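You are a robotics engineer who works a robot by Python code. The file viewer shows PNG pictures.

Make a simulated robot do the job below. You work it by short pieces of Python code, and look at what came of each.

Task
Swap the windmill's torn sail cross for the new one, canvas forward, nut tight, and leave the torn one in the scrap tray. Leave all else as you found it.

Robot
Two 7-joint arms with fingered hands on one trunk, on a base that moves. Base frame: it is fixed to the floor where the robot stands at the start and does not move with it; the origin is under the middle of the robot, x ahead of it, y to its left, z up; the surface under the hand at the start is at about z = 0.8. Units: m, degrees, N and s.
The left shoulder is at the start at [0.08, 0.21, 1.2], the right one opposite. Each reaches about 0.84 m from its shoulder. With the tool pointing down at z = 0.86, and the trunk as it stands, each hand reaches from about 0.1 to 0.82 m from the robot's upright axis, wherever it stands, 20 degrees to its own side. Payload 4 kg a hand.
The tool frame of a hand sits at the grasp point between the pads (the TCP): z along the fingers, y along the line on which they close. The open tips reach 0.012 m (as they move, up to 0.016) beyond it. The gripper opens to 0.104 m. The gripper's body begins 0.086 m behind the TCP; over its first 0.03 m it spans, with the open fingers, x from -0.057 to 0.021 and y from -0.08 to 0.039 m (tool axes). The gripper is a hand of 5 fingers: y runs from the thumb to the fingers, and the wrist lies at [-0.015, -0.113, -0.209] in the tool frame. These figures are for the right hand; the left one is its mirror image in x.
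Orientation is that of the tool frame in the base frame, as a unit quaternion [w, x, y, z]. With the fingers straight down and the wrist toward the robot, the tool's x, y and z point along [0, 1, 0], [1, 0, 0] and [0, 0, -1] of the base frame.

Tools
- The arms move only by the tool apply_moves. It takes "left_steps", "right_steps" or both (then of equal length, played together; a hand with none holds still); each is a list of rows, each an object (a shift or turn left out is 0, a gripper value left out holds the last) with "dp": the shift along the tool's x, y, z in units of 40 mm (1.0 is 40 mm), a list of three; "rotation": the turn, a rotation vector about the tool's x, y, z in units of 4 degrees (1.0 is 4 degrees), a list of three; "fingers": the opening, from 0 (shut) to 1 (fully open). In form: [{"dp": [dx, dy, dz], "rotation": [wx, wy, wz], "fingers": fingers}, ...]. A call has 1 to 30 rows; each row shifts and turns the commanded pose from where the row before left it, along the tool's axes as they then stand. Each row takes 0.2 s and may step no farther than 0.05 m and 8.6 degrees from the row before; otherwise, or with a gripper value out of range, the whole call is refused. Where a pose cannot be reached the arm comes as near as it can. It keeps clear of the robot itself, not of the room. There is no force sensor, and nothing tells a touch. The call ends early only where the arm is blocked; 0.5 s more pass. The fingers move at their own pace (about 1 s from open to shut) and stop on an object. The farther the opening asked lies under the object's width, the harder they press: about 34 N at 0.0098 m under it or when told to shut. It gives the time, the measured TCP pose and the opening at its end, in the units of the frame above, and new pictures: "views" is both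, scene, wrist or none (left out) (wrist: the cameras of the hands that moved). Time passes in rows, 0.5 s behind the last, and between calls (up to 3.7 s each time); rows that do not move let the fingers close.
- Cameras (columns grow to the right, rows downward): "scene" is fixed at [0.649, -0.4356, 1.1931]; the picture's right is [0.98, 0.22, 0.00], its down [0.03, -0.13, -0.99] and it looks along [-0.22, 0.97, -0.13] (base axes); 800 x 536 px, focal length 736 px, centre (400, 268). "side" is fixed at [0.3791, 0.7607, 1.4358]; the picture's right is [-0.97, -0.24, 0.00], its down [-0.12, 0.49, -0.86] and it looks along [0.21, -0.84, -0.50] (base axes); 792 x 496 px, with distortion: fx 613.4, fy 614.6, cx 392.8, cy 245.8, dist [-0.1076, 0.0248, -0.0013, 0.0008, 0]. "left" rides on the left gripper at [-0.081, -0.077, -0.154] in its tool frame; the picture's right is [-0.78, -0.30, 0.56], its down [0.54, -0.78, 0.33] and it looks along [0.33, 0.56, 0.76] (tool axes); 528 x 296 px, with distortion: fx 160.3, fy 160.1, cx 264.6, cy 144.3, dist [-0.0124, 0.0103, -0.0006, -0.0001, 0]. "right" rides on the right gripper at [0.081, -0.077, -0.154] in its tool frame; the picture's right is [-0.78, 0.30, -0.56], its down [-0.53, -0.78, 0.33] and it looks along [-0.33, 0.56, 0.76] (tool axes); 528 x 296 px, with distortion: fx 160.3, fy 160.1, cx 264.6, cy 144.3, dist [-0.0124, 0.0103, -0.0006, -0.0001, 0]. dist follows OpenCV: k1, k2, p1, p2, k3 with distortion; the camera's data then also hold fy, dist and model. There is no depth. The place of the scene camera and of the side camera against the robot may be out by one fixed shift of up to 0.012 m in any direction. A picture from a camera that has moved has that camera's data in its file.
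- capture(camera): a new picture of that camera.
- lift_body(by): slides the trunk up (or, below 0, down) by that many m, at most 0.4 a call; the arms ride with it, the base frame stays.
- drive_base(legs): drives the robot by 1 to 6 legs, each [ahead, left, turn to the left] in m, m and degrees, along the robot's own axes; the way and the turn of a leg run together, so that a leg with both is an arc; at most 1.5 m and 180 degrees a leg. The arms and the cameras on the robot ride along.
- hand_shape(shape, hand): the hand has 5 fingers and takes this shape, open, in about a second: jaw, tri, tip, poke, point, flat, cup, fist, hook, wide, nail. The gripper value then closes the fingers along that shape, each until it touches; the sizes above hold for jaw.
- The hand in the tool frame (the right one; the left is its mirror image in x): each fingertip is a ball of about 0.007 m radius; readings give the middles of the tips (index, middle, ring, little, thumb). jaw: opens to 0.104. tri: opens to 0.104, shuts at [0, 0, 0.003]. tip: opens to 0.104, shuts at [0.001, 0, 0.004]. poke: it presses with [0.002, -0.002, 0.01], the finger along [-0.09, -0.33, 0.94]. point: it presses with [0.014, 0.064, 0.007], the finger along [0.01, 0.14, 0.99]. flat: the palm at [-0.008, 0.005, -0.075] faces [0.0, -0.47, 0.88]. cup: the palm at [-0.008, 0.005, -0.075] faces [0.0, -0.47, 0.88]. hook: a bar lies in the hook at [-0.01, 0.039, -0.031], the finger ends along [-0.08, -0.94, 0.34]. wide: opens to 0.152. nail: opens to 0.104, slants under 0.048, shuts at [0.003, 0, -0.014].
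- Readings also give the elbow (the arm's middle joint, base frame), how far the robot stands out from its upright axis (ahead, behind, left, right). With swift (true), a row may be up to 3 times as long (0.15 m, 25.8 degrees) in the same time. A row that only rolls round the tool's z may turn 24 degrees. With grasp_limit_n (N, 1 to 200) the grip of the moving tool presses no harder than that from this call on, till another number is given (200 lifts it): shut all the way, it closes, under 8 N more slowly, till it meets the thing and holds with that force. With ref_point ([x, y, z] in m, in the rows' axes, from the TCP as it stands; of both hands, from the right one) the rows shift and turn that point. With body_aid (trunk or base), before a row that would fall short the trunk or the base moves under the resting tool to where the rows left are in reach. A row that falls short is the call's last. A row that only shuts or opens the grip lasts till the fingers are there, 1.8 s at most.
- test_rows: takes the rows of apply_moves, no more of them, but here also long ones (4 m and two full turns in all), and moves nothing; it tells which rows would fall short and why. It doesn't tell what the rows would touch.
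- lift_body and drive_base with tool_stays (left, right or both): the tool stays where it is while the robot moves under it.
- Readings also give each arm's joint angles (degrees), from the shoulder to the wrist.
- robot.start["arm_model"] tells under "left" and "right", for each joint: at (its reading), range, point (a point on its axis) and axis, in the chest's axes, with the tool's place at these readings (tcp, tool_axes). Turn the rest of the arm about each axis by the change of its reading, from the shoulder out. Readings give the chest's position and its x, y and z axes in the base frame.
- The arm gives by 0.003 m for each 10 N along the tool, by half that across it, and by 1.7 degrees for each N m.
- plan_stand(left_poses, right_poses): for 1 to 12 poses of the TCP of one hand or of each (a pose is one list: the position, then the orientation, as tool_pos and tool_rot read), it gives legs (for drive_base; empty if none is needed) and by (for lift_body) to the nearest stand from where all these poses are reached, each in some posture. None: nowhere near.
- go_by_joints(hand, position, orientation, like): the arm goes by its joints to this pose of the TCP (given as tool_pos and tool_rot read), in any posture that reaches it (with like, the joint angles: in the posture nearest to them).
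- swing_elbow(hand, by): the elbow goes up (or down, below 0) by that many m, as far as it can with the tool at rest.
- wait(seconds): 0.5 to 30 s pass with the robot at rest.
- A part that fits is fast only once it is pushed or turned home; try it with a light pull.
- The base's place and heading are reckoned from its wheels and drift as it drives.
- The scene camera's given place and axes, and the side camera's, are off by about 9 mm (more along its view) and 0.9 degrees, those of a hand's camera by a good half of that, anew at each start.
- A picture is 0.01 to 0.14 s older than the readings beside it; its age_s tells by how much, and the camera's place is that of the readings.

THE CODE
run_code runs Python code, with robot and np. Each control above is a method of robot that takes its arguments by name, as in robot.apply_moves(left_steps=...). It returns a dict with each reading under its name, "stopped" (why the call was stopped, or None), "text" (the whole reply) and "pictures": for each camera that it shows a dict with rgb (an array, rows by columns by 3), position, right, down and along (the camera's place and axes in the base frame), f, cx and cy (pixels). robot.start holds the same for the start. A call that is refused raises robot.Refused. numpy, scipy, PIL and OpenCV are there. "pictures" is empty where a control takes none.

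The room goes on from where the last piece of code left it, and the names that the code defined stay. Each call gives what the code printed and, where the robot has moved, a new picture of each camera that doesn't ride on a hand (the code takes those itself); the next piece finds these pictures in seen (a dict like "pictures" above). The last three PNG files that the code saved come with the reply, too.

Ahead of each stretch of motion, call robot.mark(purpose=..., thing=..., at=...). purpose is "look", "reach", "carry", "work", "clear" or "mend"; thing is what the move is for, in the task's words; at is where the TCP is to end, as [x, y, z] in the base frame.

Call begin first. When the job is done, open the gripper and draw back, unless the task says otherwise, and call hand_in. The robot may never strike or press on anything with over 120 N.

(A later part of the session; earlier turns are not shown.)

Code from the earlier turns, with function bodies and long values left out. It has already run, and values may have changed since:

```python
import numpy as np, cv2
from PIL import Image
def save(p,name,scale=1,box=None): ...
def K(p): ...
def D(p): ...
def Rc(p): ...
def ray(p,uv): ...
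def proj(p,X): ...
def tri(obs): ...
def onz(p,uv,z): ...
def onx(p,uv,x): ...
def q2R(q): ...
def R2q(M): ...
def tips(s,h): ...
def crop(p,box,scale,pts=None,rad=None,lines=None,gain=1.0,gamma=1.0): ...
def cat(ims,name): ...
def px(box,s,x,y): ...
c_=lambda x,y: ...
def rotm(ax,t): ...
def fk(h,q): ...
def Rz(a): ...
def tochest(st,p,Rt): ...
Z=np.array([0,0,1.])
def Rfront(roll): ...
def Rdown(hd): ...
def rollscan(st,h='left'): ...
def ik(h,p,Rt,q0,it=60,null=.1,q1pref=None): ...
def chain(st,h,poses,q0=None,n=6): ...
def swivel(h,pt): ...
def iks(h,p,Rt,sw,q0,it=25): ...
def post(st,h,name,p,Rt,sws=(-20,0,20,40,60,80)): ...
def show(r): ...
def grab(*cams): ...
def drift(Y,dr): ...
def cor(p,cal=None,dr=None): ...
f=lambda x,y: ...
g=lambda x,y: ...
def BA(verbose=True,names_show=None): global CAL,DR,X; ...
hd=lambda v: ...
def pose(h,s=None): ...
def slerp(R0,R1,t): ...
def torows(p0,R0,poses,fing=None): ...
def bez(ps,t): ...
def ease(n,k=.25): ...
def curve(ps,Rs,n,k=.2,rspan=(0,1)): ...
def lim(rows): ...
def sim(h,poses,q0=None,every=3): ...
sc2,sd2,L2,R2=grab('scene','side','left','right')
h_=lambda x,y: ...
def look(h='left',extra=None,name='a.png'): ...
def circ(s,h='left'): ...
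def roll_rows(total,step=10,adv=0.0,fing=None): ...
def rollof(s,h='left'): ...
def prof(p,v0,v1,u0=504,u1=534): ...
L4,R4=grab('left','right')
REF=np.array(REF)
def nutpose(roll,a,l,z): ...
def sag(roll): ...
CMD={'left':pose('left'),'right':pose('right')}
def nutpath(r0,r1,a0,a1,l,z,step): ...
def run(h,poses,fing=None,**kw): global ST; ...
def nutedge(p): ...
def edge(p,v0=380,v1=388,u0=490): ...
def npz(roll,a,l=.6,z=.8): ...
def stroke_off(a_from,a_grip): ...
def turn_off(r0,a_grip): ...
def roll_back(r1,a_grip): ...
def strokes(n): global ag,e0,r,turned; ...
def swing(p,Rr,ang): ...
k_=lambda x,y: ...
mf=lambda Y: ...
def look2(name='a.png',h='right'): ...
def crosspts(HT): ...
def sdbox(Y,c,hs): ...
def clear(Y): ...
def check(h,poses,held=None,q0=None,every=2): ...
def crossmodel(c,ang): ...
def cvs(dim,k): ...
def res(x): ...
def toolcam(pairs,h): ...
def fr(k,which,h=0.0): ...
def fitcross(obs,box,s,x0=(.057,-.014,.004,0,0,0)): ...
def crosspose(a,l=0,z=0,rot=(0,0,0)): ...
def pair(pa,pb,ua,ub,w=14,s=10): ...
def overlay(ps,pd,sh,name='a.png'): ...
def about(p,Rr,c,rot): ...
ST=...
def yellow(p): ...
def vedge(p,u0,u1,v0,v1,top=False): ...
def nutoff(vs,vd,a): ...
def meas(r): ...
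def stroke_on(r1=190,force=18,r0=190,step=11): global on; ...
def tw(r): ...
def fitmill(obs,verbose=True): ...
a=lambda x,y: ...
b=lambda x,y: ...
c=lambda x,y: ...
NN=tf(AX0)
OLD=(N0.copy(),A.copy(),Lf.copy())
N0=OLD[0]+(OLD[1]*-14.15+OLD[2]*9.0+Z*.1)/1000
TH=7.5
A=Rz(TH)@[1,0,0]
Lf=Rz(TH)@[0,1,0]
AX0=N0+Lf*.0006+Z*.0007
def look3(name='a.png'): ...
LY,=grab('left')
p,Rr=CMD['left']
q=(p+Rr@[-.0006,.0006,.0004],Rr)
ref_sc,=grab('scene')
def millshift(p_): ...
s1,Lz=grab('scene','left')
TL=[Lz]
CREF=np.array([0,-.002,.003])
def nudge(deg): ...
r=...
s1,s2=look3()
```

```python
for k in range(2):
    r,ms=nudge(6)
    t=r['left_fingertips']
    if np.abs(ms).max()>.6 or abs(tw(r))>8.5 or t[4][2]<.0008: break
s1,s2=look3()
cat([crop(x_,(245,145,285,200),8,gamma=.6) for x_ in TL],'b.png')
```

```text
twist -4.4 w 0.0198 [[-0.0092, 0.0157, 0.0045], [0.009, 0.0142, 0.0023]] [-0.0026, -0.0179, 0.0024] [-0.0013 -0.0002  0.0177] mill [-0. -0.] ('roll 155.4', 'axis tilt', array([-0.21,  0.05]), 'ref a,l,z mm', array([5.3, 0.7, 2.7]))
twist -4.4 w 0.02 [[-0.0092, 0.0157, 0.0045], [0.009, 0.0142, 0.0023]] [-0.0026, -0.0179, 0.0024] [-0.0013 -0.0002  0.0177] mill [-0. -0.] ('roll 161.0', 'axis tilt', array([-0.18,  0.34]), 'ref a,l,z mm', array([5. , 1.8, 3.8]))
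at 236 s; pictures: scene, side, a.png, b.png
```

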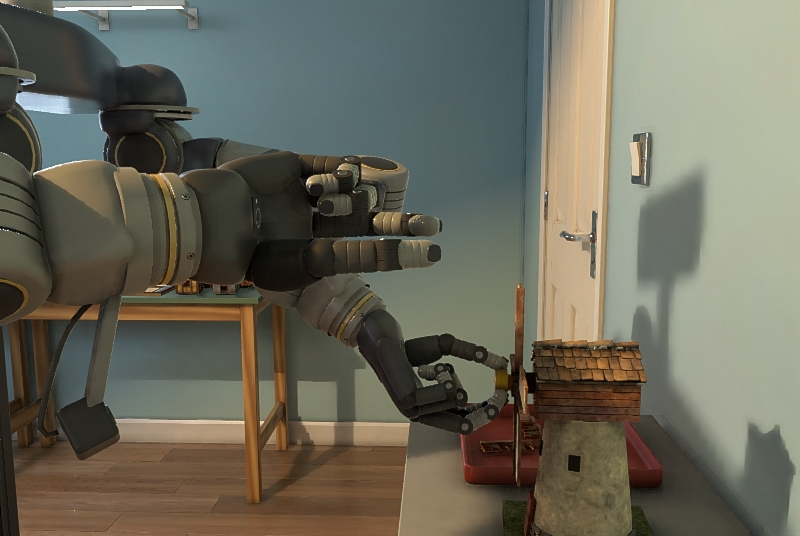

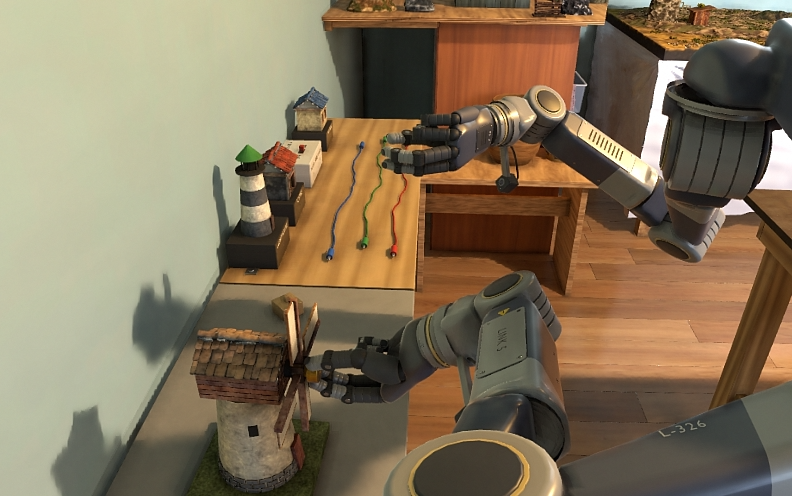

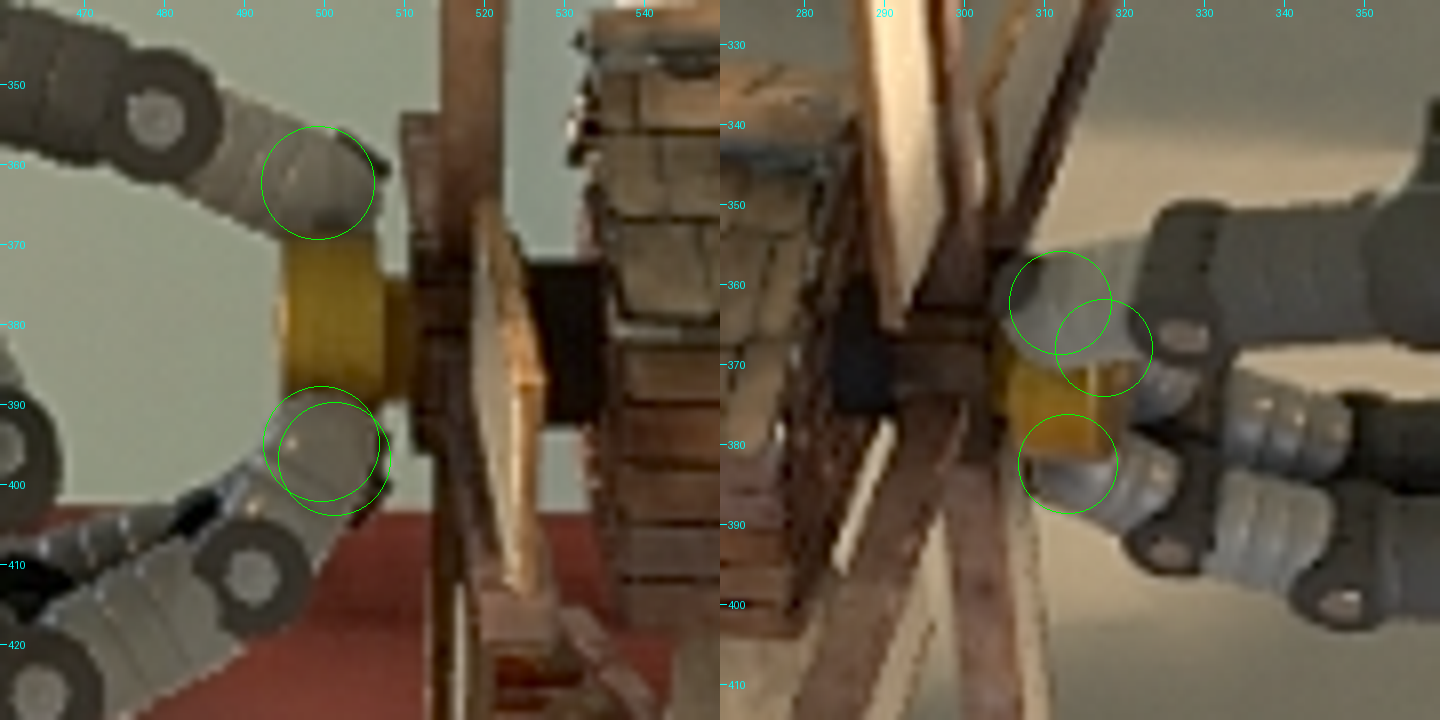

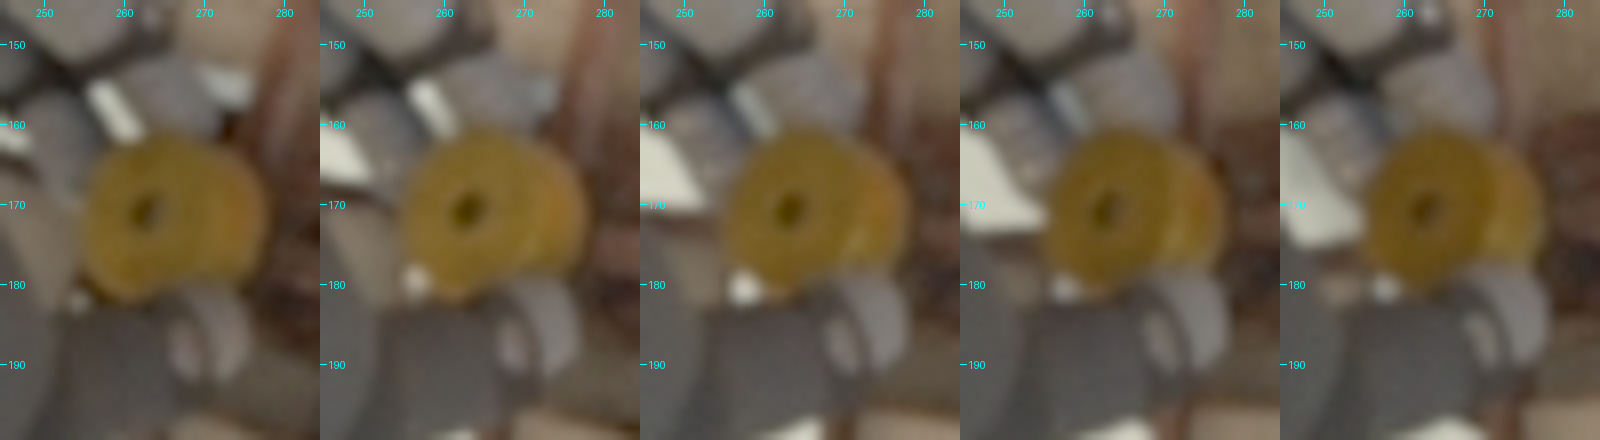

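```python
def thumbpos(p_):
    g=lambda im:cv2.cvtColor(im['rgb'],cv2.COLOR_RGB2GRAY).astype(np.float32)
    up=lambda a:cv2.resize(a,None,fx=8,fy=8,interpolation=cv2.INTER_CUBIC)
    M=cv2.matchTemplate(up(g(p_)[176:198,256:282]),up(g(TL[0])[182:194,260:273]),cv2.TM_CCOEFF_NORMED); _,v,_,(x,y)=cv2.minMaxLoc(M)
    return round(x/8-4,2),round(y/8-6,2),round(v,2)
print([thumbpos(x_) for x_ in TL])
r=run('left',[CMD['left']],[.11],grasp_limit_n=28)
s1,Lz=grab('scene','left'); TL.append(Lz); ms=millshift(s1)
print('firm',r['left_gripper_width'],tw(r),r['left_fingertips'][:2],r['left_fingertips'][4],'mill',ms,thumbpos(Lz))
if np.abs(ms).max()<.6 and r['left_fingertips'][4][2]>.0008:
    for k in range(2):
        p,Rr=CMD['left']; 
        r=run('left',[(about(p,Rr,CREF,[0,0,6*t])[0]+A*.0003*t,about(p,Rr,CREF,[0,0,6*t])[1]) for t in (.5,1)])
        s1,Lz=grab('scene','left'); TL.append(Lz); ms=millshift(s1); t=r['left_fingertips']
        print('twist',tw(r),'w',r['left_gripper_width'],t[:2],t[4],'mill',ms,thumbpos(Lz),rollof(r))
        if np.abs(ms).max()>.6 or abs(tw(r))>10 or t[4][2]<.0008: break
s1,s2=look3()
cat([crop(x_,(245,145,285,200),8,gamma=.6) for x_ in [TL[0]]+TL[4:]],'b.png')
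```

```text
[(0.0, 0.0, 1.0), (1.0, -0.62, 0.97), (2.12, -1.0, 0.96), (2.0, -1.38, 0.95), (2.25, -1.75, 0.93)]
firm 0.0173 -8.0 [[-0.0076, 0.0157, 0.0042], [0.0099, 0.014, 0.0026]] [-0.0032, -0.016, 0.0029] mill [-0. -0.] (1.38, -2.62, 0.96)
twist -2.0 w 0.0173 [[-0.009, 0.0165, 0.0042], [0.009, 0.0143, 0.003]] [-0.0012, -0.019, 0.0028] mill [-0.01  0.  ] (0.75, -1.25, 0.97) ('roll 166.9', 'axis tilt', array([-0.05,  0.01]), 'ref a,l,z mm', array([4.8, 1.9, 3.3]))
twist 40.5 w 0.0107 [[-0.0101, 0.0149, 0.0041], [0.0085, 0.0069, 0.0009]] [0.0114, -0.0034, -0.0014] mill [-1.65 -0.23] (3.88, -6.0, 0.62) ('roll 173.5', 'axis tilt', array([ 0.  , -0.37]), 'ref a,l,z mm', array([ 4.1, -1.5,  0.9]))
at 238 s; pictures: scene, side, a.png, b.png
```

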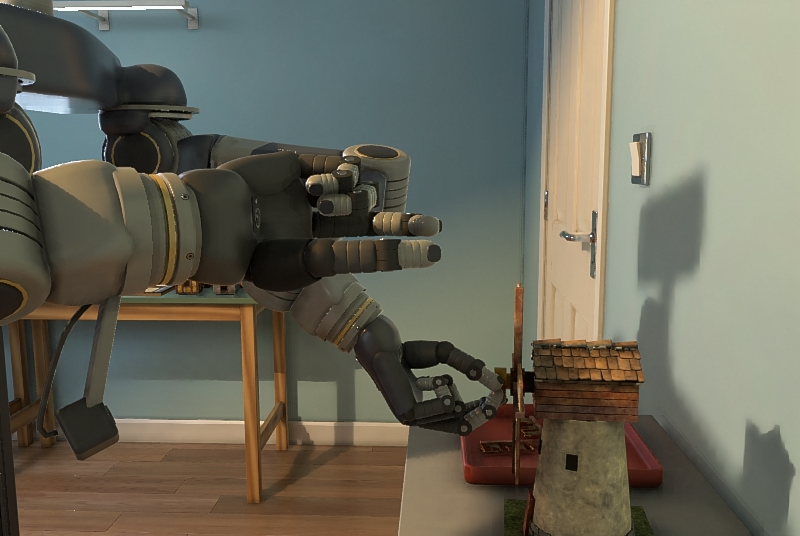

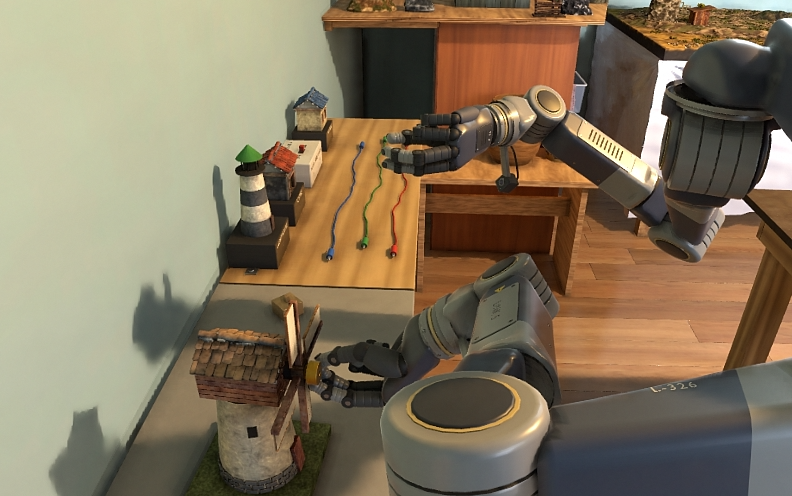

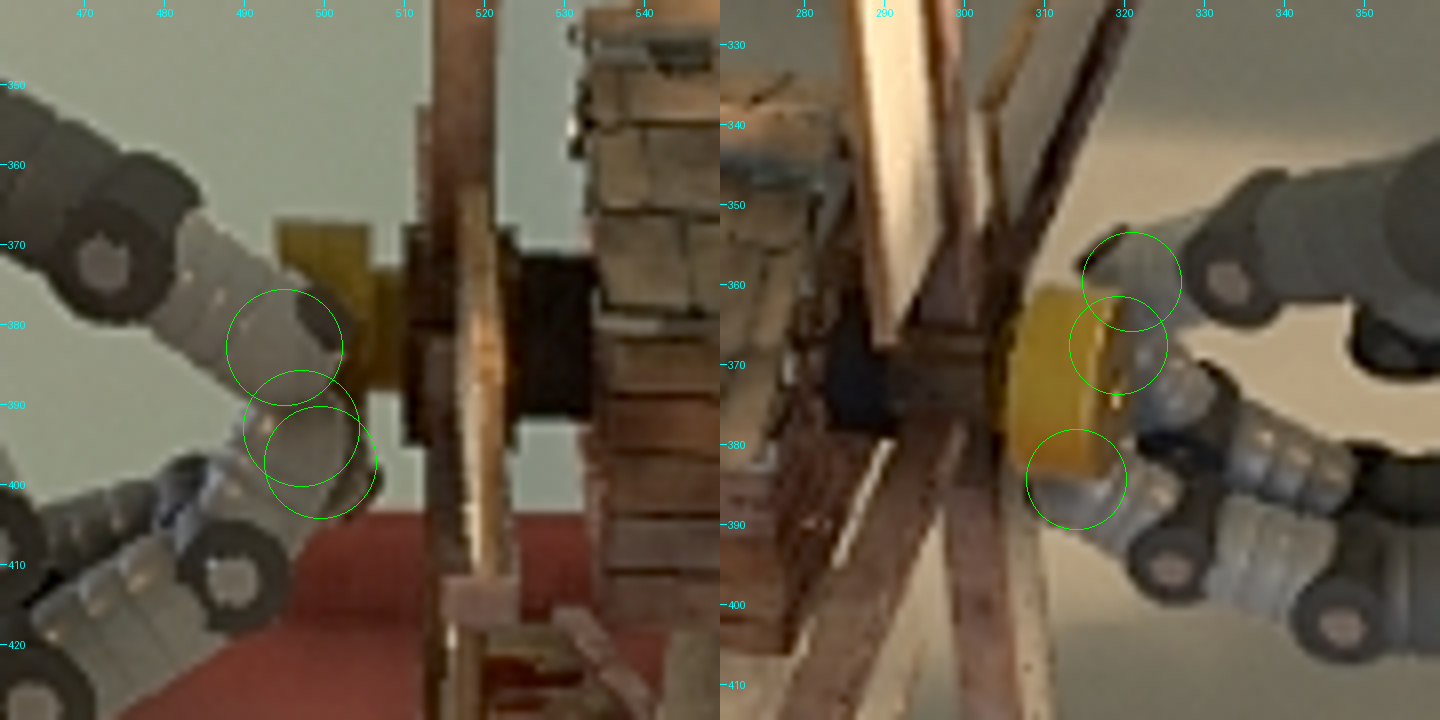

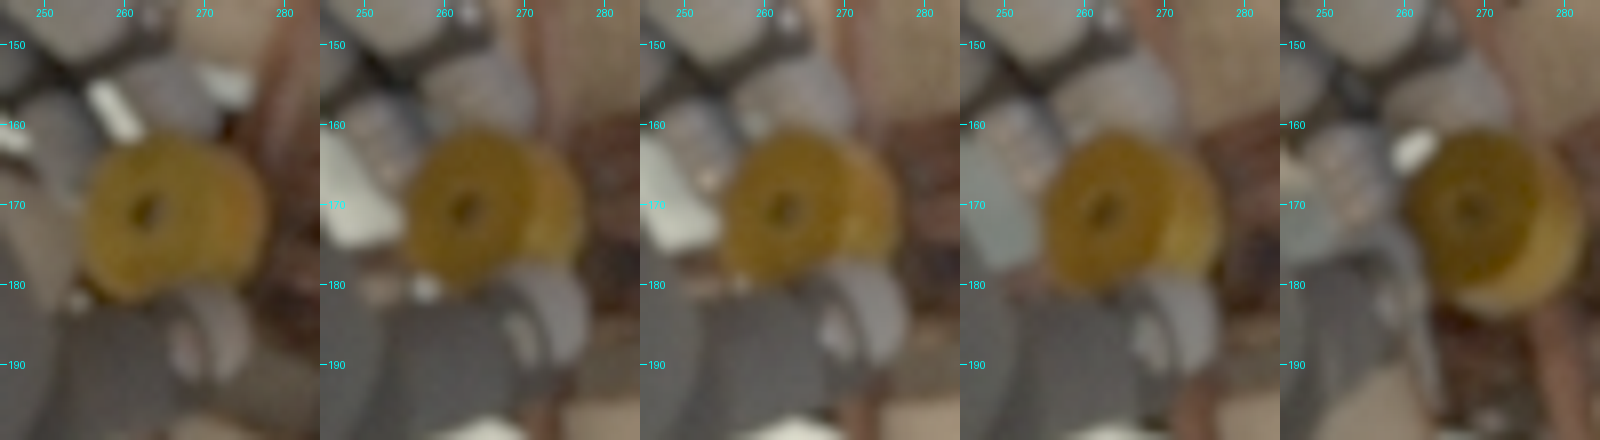

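```python
import inspect
s1,s2=look3('a.png')
l,=grab('left')
Image.fromarray(l['rgb']).resize((1056,592),Image.BICUBIC).save('b.png')
cat([Image.fromarray(s1['rgb']),Image.fromarray(s2['rgb'])],'c.png')
print(millshift(s1))
print([mf(t) for t in tips(ST,'left')])
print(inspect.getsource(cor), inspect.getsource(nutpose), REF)
print(X)
```

```text
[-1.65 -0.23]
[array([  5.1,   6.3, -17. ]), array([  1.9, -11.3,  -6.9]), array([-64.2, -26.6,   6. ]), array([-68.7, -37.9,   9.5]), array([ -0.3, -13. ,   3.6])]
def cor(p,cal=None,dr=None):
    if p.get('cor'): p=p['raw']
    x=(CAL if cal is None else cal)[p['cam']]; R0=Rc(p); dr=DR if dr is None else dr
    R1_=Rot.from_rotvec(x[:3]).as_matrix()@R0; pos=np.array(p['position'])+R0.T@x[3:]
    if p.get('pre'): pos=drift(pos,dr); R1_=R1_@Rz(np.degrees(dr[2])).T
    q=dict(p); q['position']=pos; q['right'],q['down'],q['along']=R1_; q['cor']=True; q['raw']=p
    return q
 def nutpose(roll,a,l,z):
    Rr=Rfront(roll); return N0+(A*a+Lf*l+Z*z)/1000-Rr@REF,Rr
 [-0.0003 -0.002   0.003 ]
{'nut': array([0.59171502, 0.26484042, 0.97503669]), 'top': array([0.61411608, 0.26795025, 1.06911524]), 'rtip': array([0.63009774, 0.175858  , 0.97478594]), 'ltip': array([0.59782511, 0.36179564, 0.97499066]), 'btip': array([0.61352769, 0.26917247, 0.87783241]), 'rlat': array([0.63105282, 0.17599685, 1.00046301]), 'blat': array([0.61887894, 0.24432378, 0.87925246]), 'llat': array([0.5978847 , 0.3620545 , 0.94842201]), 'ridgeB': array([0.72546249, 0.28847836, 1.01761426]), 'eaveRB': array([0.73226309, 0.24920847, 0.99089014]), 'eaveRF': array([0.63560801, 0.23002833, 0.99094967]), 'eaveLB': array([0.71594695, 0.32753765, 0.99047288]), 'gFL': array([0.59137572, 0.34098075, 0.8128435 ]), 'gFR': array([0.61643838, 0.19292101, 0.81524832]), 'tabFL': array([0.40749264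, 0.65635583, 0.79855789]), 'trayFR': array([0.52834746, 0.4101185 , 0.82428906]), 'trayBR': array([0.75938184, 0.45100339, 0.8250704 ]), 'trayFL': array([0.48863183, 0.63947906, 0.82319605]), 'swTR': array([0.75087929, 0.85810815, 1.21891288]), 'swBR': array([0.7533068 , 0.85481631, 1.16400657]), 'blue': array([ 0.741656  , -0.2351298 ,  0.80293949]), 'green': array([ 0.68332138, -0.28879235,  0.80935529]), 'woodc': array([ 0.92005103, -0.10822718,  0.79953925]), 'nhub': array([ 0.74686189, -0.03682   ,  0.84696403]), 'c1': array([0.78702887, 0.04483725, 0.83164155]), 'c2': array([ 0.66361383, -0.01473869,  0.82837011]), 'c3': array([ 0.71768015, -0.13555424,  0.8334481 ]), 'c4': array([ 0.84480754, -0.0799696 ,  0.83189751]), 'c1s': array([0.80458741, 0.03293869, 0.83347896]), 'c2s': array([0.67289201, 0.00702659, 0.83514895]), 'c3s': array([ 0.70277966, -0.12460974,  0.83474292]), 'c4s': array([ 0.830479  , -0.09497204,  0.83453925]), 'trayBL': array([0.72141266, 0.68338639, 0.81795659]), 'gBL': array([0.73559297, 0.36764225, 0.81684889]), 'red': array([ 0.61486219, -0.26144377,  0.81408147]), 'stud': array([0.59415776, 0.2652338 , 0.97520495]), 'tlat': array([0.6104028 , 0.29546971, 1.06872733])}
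at 238 s; pictures: a.png, b.png, c.png
```

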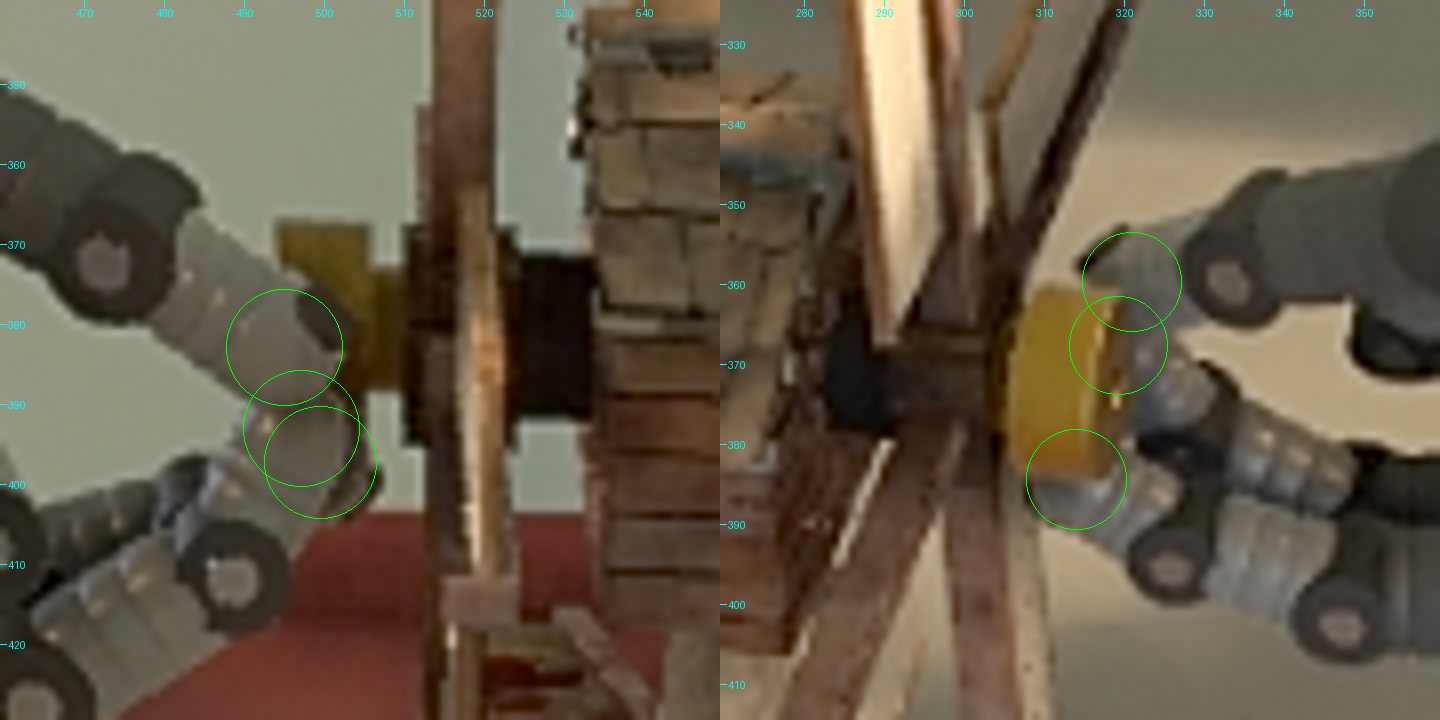

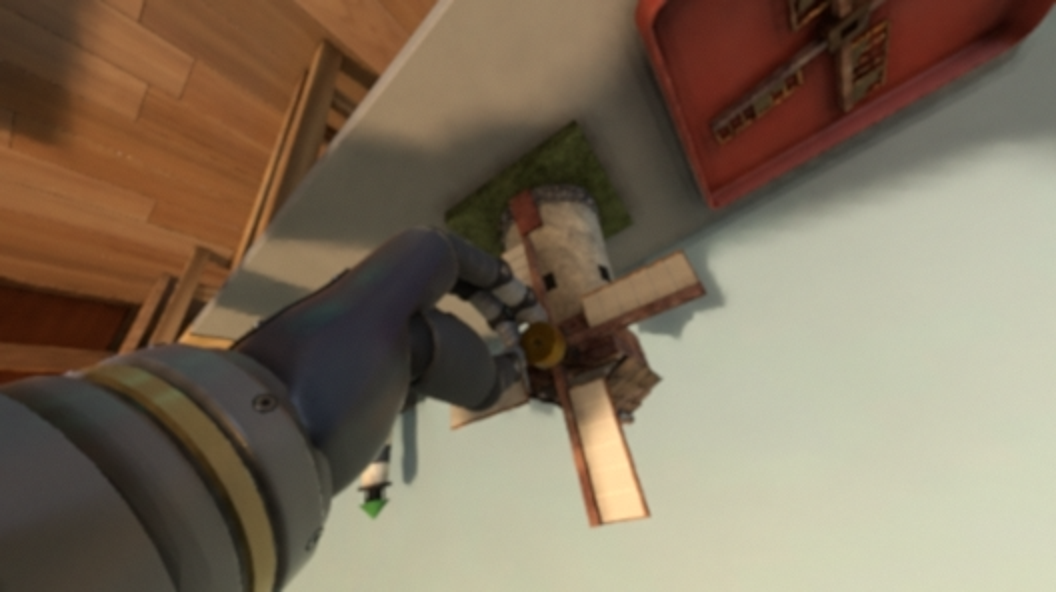

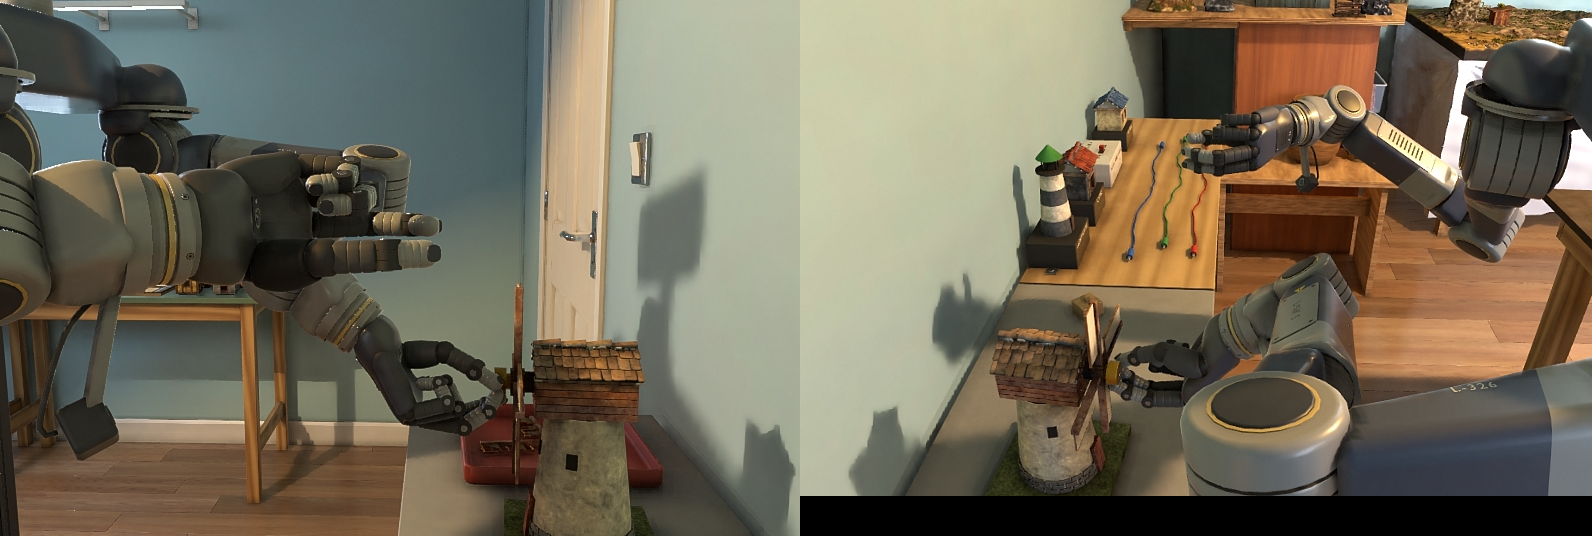

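```python
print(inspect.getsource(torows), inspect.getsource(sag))
p0,R0=CMD['left']
off=[(-1.5,-1.8,-2.0),(-5,-4,-4),(-12,-5.5,-5),(-24,-6,-4),(-42,-5,0),(-64,-2,7),(-86,3,15),(-104,8,23),(-115,12,28),(-120,14,30)]
P=[(p0+(A*a+Lf*l+Z*z)/1000,R0) for a,l,z in off]
fg=[.11,.11,.11,.11,.3,.5,.7,.9,1,1]
rows=torows(p0,R0,P,fg)
print(rows)
t=robot.test_rows(left_steps=rows); print(t['text'])
```

```text
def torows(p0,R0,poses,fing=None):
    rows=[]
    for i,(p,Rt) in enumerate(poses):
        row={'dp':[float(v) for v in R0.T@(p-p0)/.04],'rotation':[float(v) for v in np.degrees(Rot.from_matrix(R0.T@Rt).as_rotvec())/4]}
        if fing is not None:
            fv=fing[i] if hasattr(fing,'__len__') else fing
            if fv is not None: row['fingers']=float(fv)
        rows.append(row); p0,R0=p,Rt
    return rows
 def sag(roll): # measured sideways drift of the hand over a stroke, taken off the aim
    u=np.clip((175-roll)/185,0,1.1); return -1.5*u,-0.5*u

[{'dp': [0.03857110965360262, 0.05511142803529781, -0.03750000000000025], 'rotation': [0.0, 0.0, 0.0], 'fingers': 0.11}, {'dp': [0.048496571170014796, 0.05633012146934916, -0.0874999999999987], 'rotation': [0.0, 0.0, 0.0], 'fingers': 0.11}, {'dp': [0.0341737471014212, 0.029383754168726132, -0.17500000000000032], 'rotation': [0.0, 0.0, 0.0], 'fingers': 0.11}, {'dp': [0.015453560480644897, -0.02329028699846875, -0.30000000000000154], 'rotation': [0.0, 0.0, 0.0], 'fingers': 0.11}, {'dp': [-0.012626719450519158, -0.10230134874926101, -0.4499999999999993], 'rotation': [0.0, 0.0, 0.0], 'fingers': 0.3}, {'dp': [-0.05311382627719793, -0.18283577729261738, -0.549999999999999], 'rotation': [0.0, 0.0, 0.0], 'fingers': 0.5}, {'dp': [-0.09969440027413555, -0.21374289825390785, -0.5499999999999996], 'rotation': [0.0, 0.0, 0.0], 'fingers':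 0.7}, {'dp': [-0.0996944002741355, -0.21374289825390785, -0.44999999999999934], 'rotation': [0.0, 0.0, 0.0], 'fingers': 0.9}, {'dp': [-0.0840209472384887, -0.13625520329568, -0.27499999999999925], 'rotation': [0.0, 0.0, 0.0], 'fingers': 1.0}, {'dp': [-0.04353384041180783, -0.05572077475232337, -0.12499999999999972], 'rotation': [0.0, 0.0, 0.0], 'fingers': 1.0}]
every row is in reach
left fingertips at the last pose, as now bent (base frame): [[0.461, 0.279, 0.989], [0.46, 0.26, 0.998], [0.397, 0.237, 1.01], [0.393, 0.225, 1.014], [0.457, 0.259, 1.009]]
at 238 s; pictures: scene, side
```

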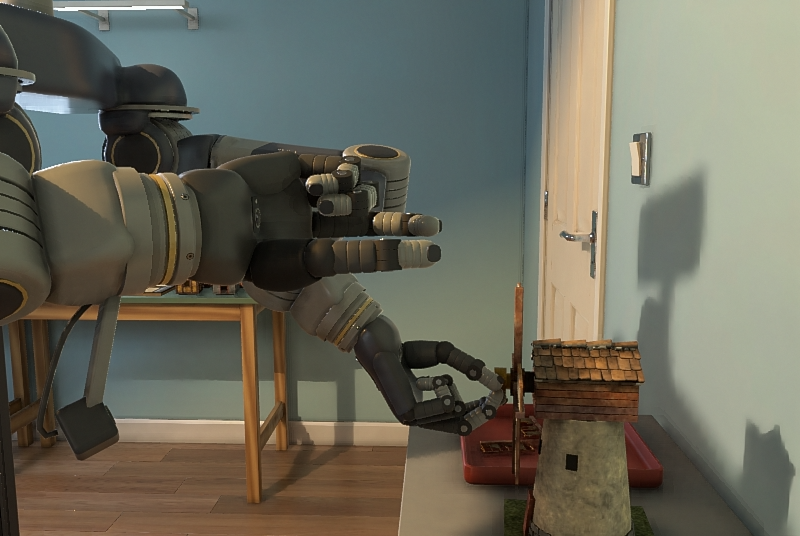

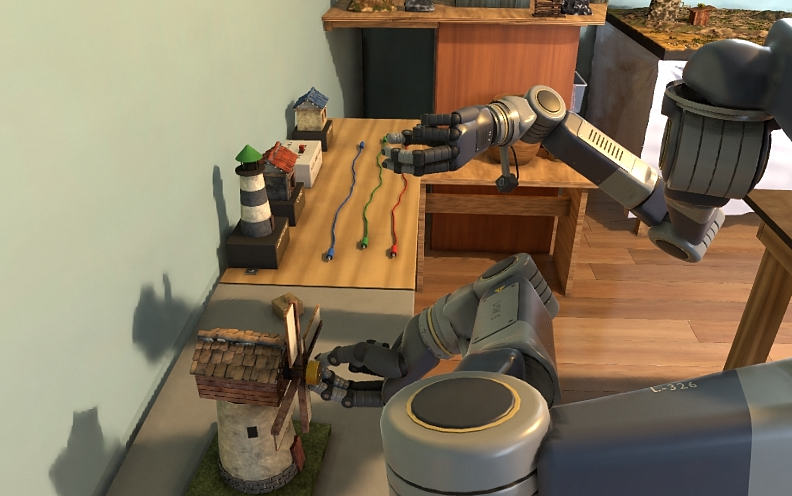

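```python
robot.mark(purpose='clear',thing='nut',at=[float(v) for v in P[-1][0]])
r=run('left',P,fg)
print(r['text'][:700])
s1,s2,l,rr=grab('scene','side','left','right')
print(millshift(s1))
cat([crop(cor(s1),(440,270,680,536),3,gamma=.8),crop(cor(s2),(170,280,380,496),4,gamma=.8)],'a.png')
cat([Image.fromarray(l['rgb']).resize((1056,592),Image.BICUBIC),Image.fromarray(rr['rgb']).resize((1056,592),Image.BICUBIC)],'b.png')
cat([crop(cor(s1),(480,350,550,420),10,gamma=.7),crop(cor(s2),(275,340,345,410),10,gamma=.7)],'c.png')
```

```text
time: 240.9
left_tool_pos: [0.4563, 0.2696, 1.004]
left_tool_rot: [-0.503, 0.557, -0.438, 0.495]
left_gripper_width: 0.0963
left_shape: tri
left_fingertips: [[-0.0093, 0.0577, 0.0037], [0.0089, 0.0588, 0.0046], [0.0243, -0.007, -0.0551], [0.0375, -0.0082, -0.0625], [-0.0003, -0.059, 0.0022]]
left_joint angles: [-7.5, 81.6, -104.0, 114.9, 28.6, -105.2, -58.1]
left_elbow: [0.3869, 0.5014, 1.161]
right_tool_pos: [0.5579, -0.0001, 1.1412]
right_tool_rot: [0.705, -0.063, 0.704, 0.061]
right_gripper_width: 0.0564
right_shape: tri
right_fingertips: [[0.0079, 0.0349, 0.004], [-0.0096, 0.036, 0.0039], [-0.0249, -0.0067, -0.055], [-0.0372, -0.0072, -0.0627], [0.0002, -0.037, 0.0023]]
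right_joint angle
[-3.33 -0.66]
at 241 s; pictures: scene, side, a.png, c.png
```

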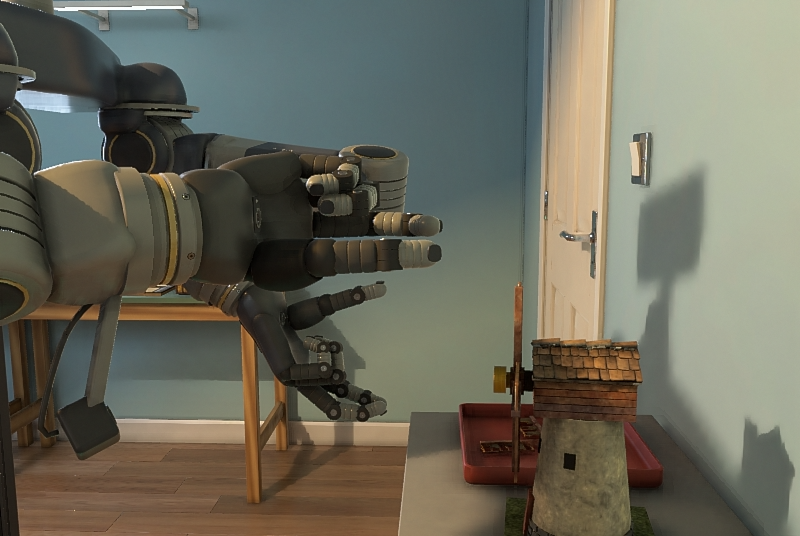

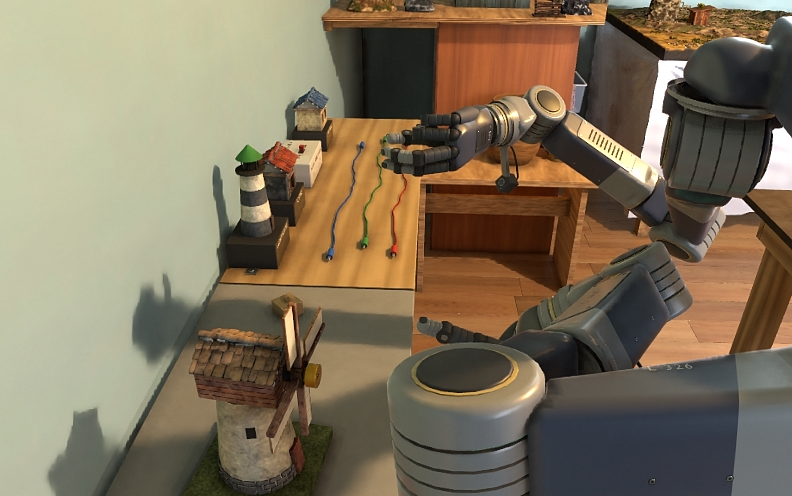

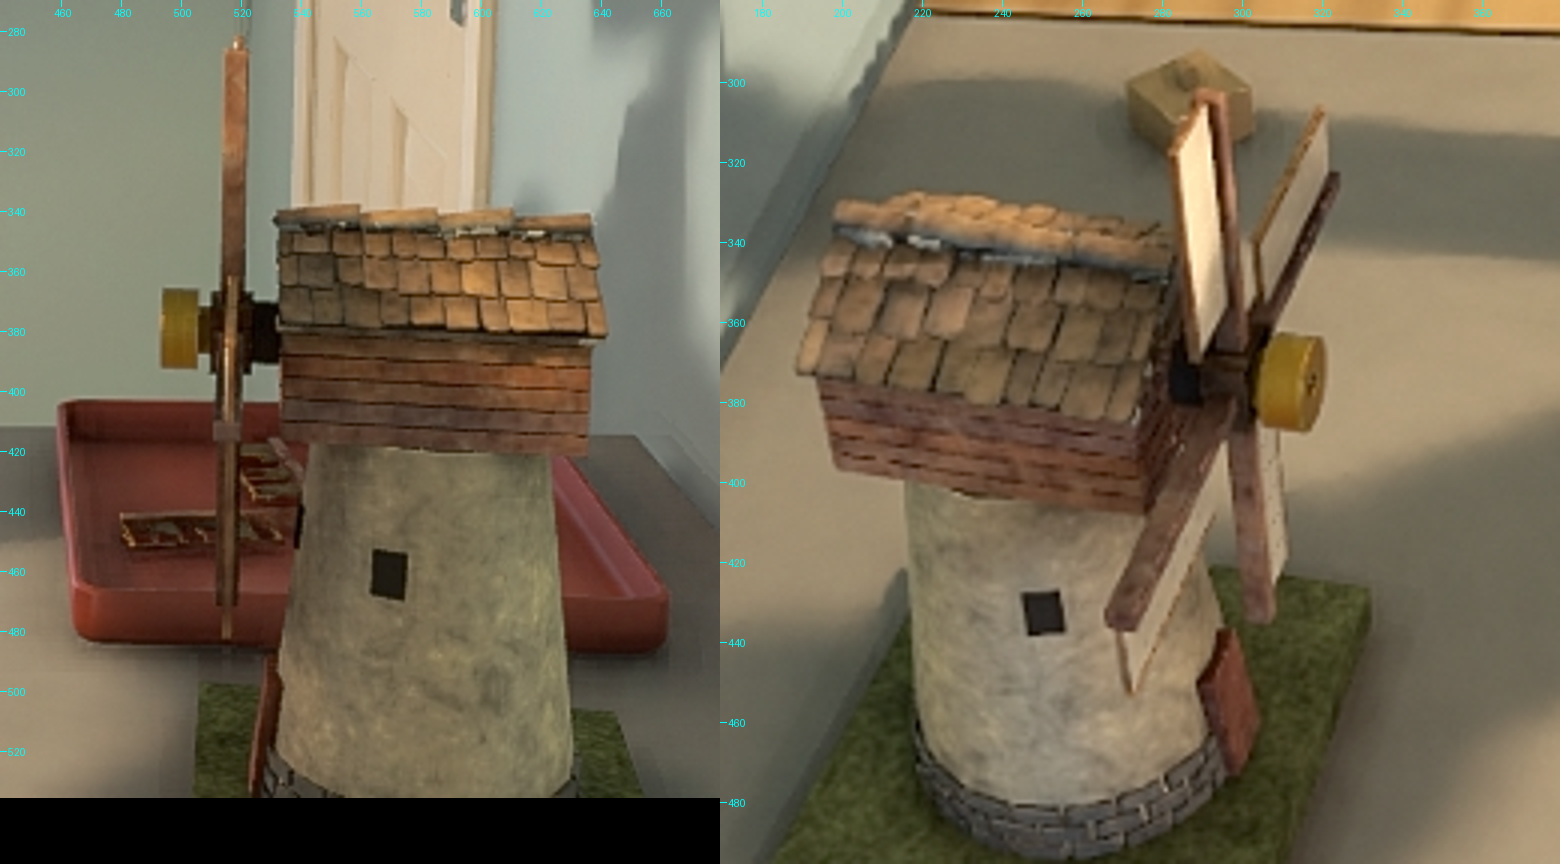

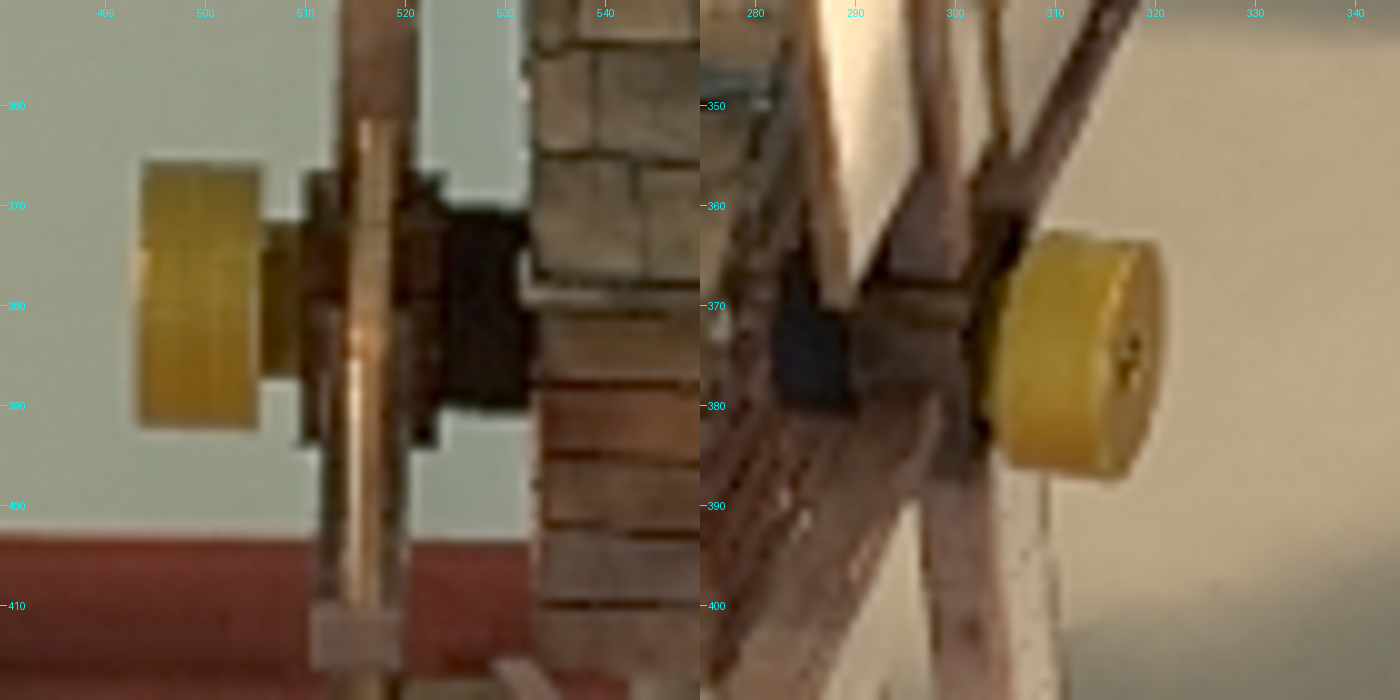

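```python
st=robot.start['pictures']; print(st.keys())
a0=dict(st['scene']);a0['cam']='scene'; b0=dict(st['side']);b0['cam']='side'
cat([crop(a0,(490,350,560,420),10,gamma=.7),crop(s1,(480,350,550,420),10,gamma=.7)],'a.png')
cat([crop(b0,(150,280,380,496),4,gamma=.8),crop(s2,(150,280,380,496),4,gamma=.8)],'b.png')
Image.fromarray(l['rgb']).resize((1584,888),Image.BICUBIC).save('c.png')
for n in ['nut','top','ltip','btip','rtip','ridgeB','eaveRB','eaveRF','eaveLB','gFL','gFR']:
    print(n,proj(cor(s1),X[n]).round(1),proj(cor(s2),X[n]).round(1))
```

```text
dict_keys(['scene', 'right', 'left', 'side'])
nut [509.8 384.4] [307.7 363.9]
top [535.4 289.3] [280.8 294.4]
ltip [522.5 358.6] [269.6 423.8]
btip [530.8 479.3] [295.4 423.9]
rtip [547.2 418.8] [303.2 314.5]
ridgeB [653.8 342.7] [186.2 328.7]
eaveRB [665.1 382.3] [201.3 326.3]
eaveRF [555.7 381.9] [282.  328.9]
eaveLB [638.6 359. ] [180.4 371. ]
gFL [512.8 505.9] [296.2 509.1]
gFR [528.3 580.9] [316.7 416.3]
at 241 s; pictures: a.png, b.png, c.png
```

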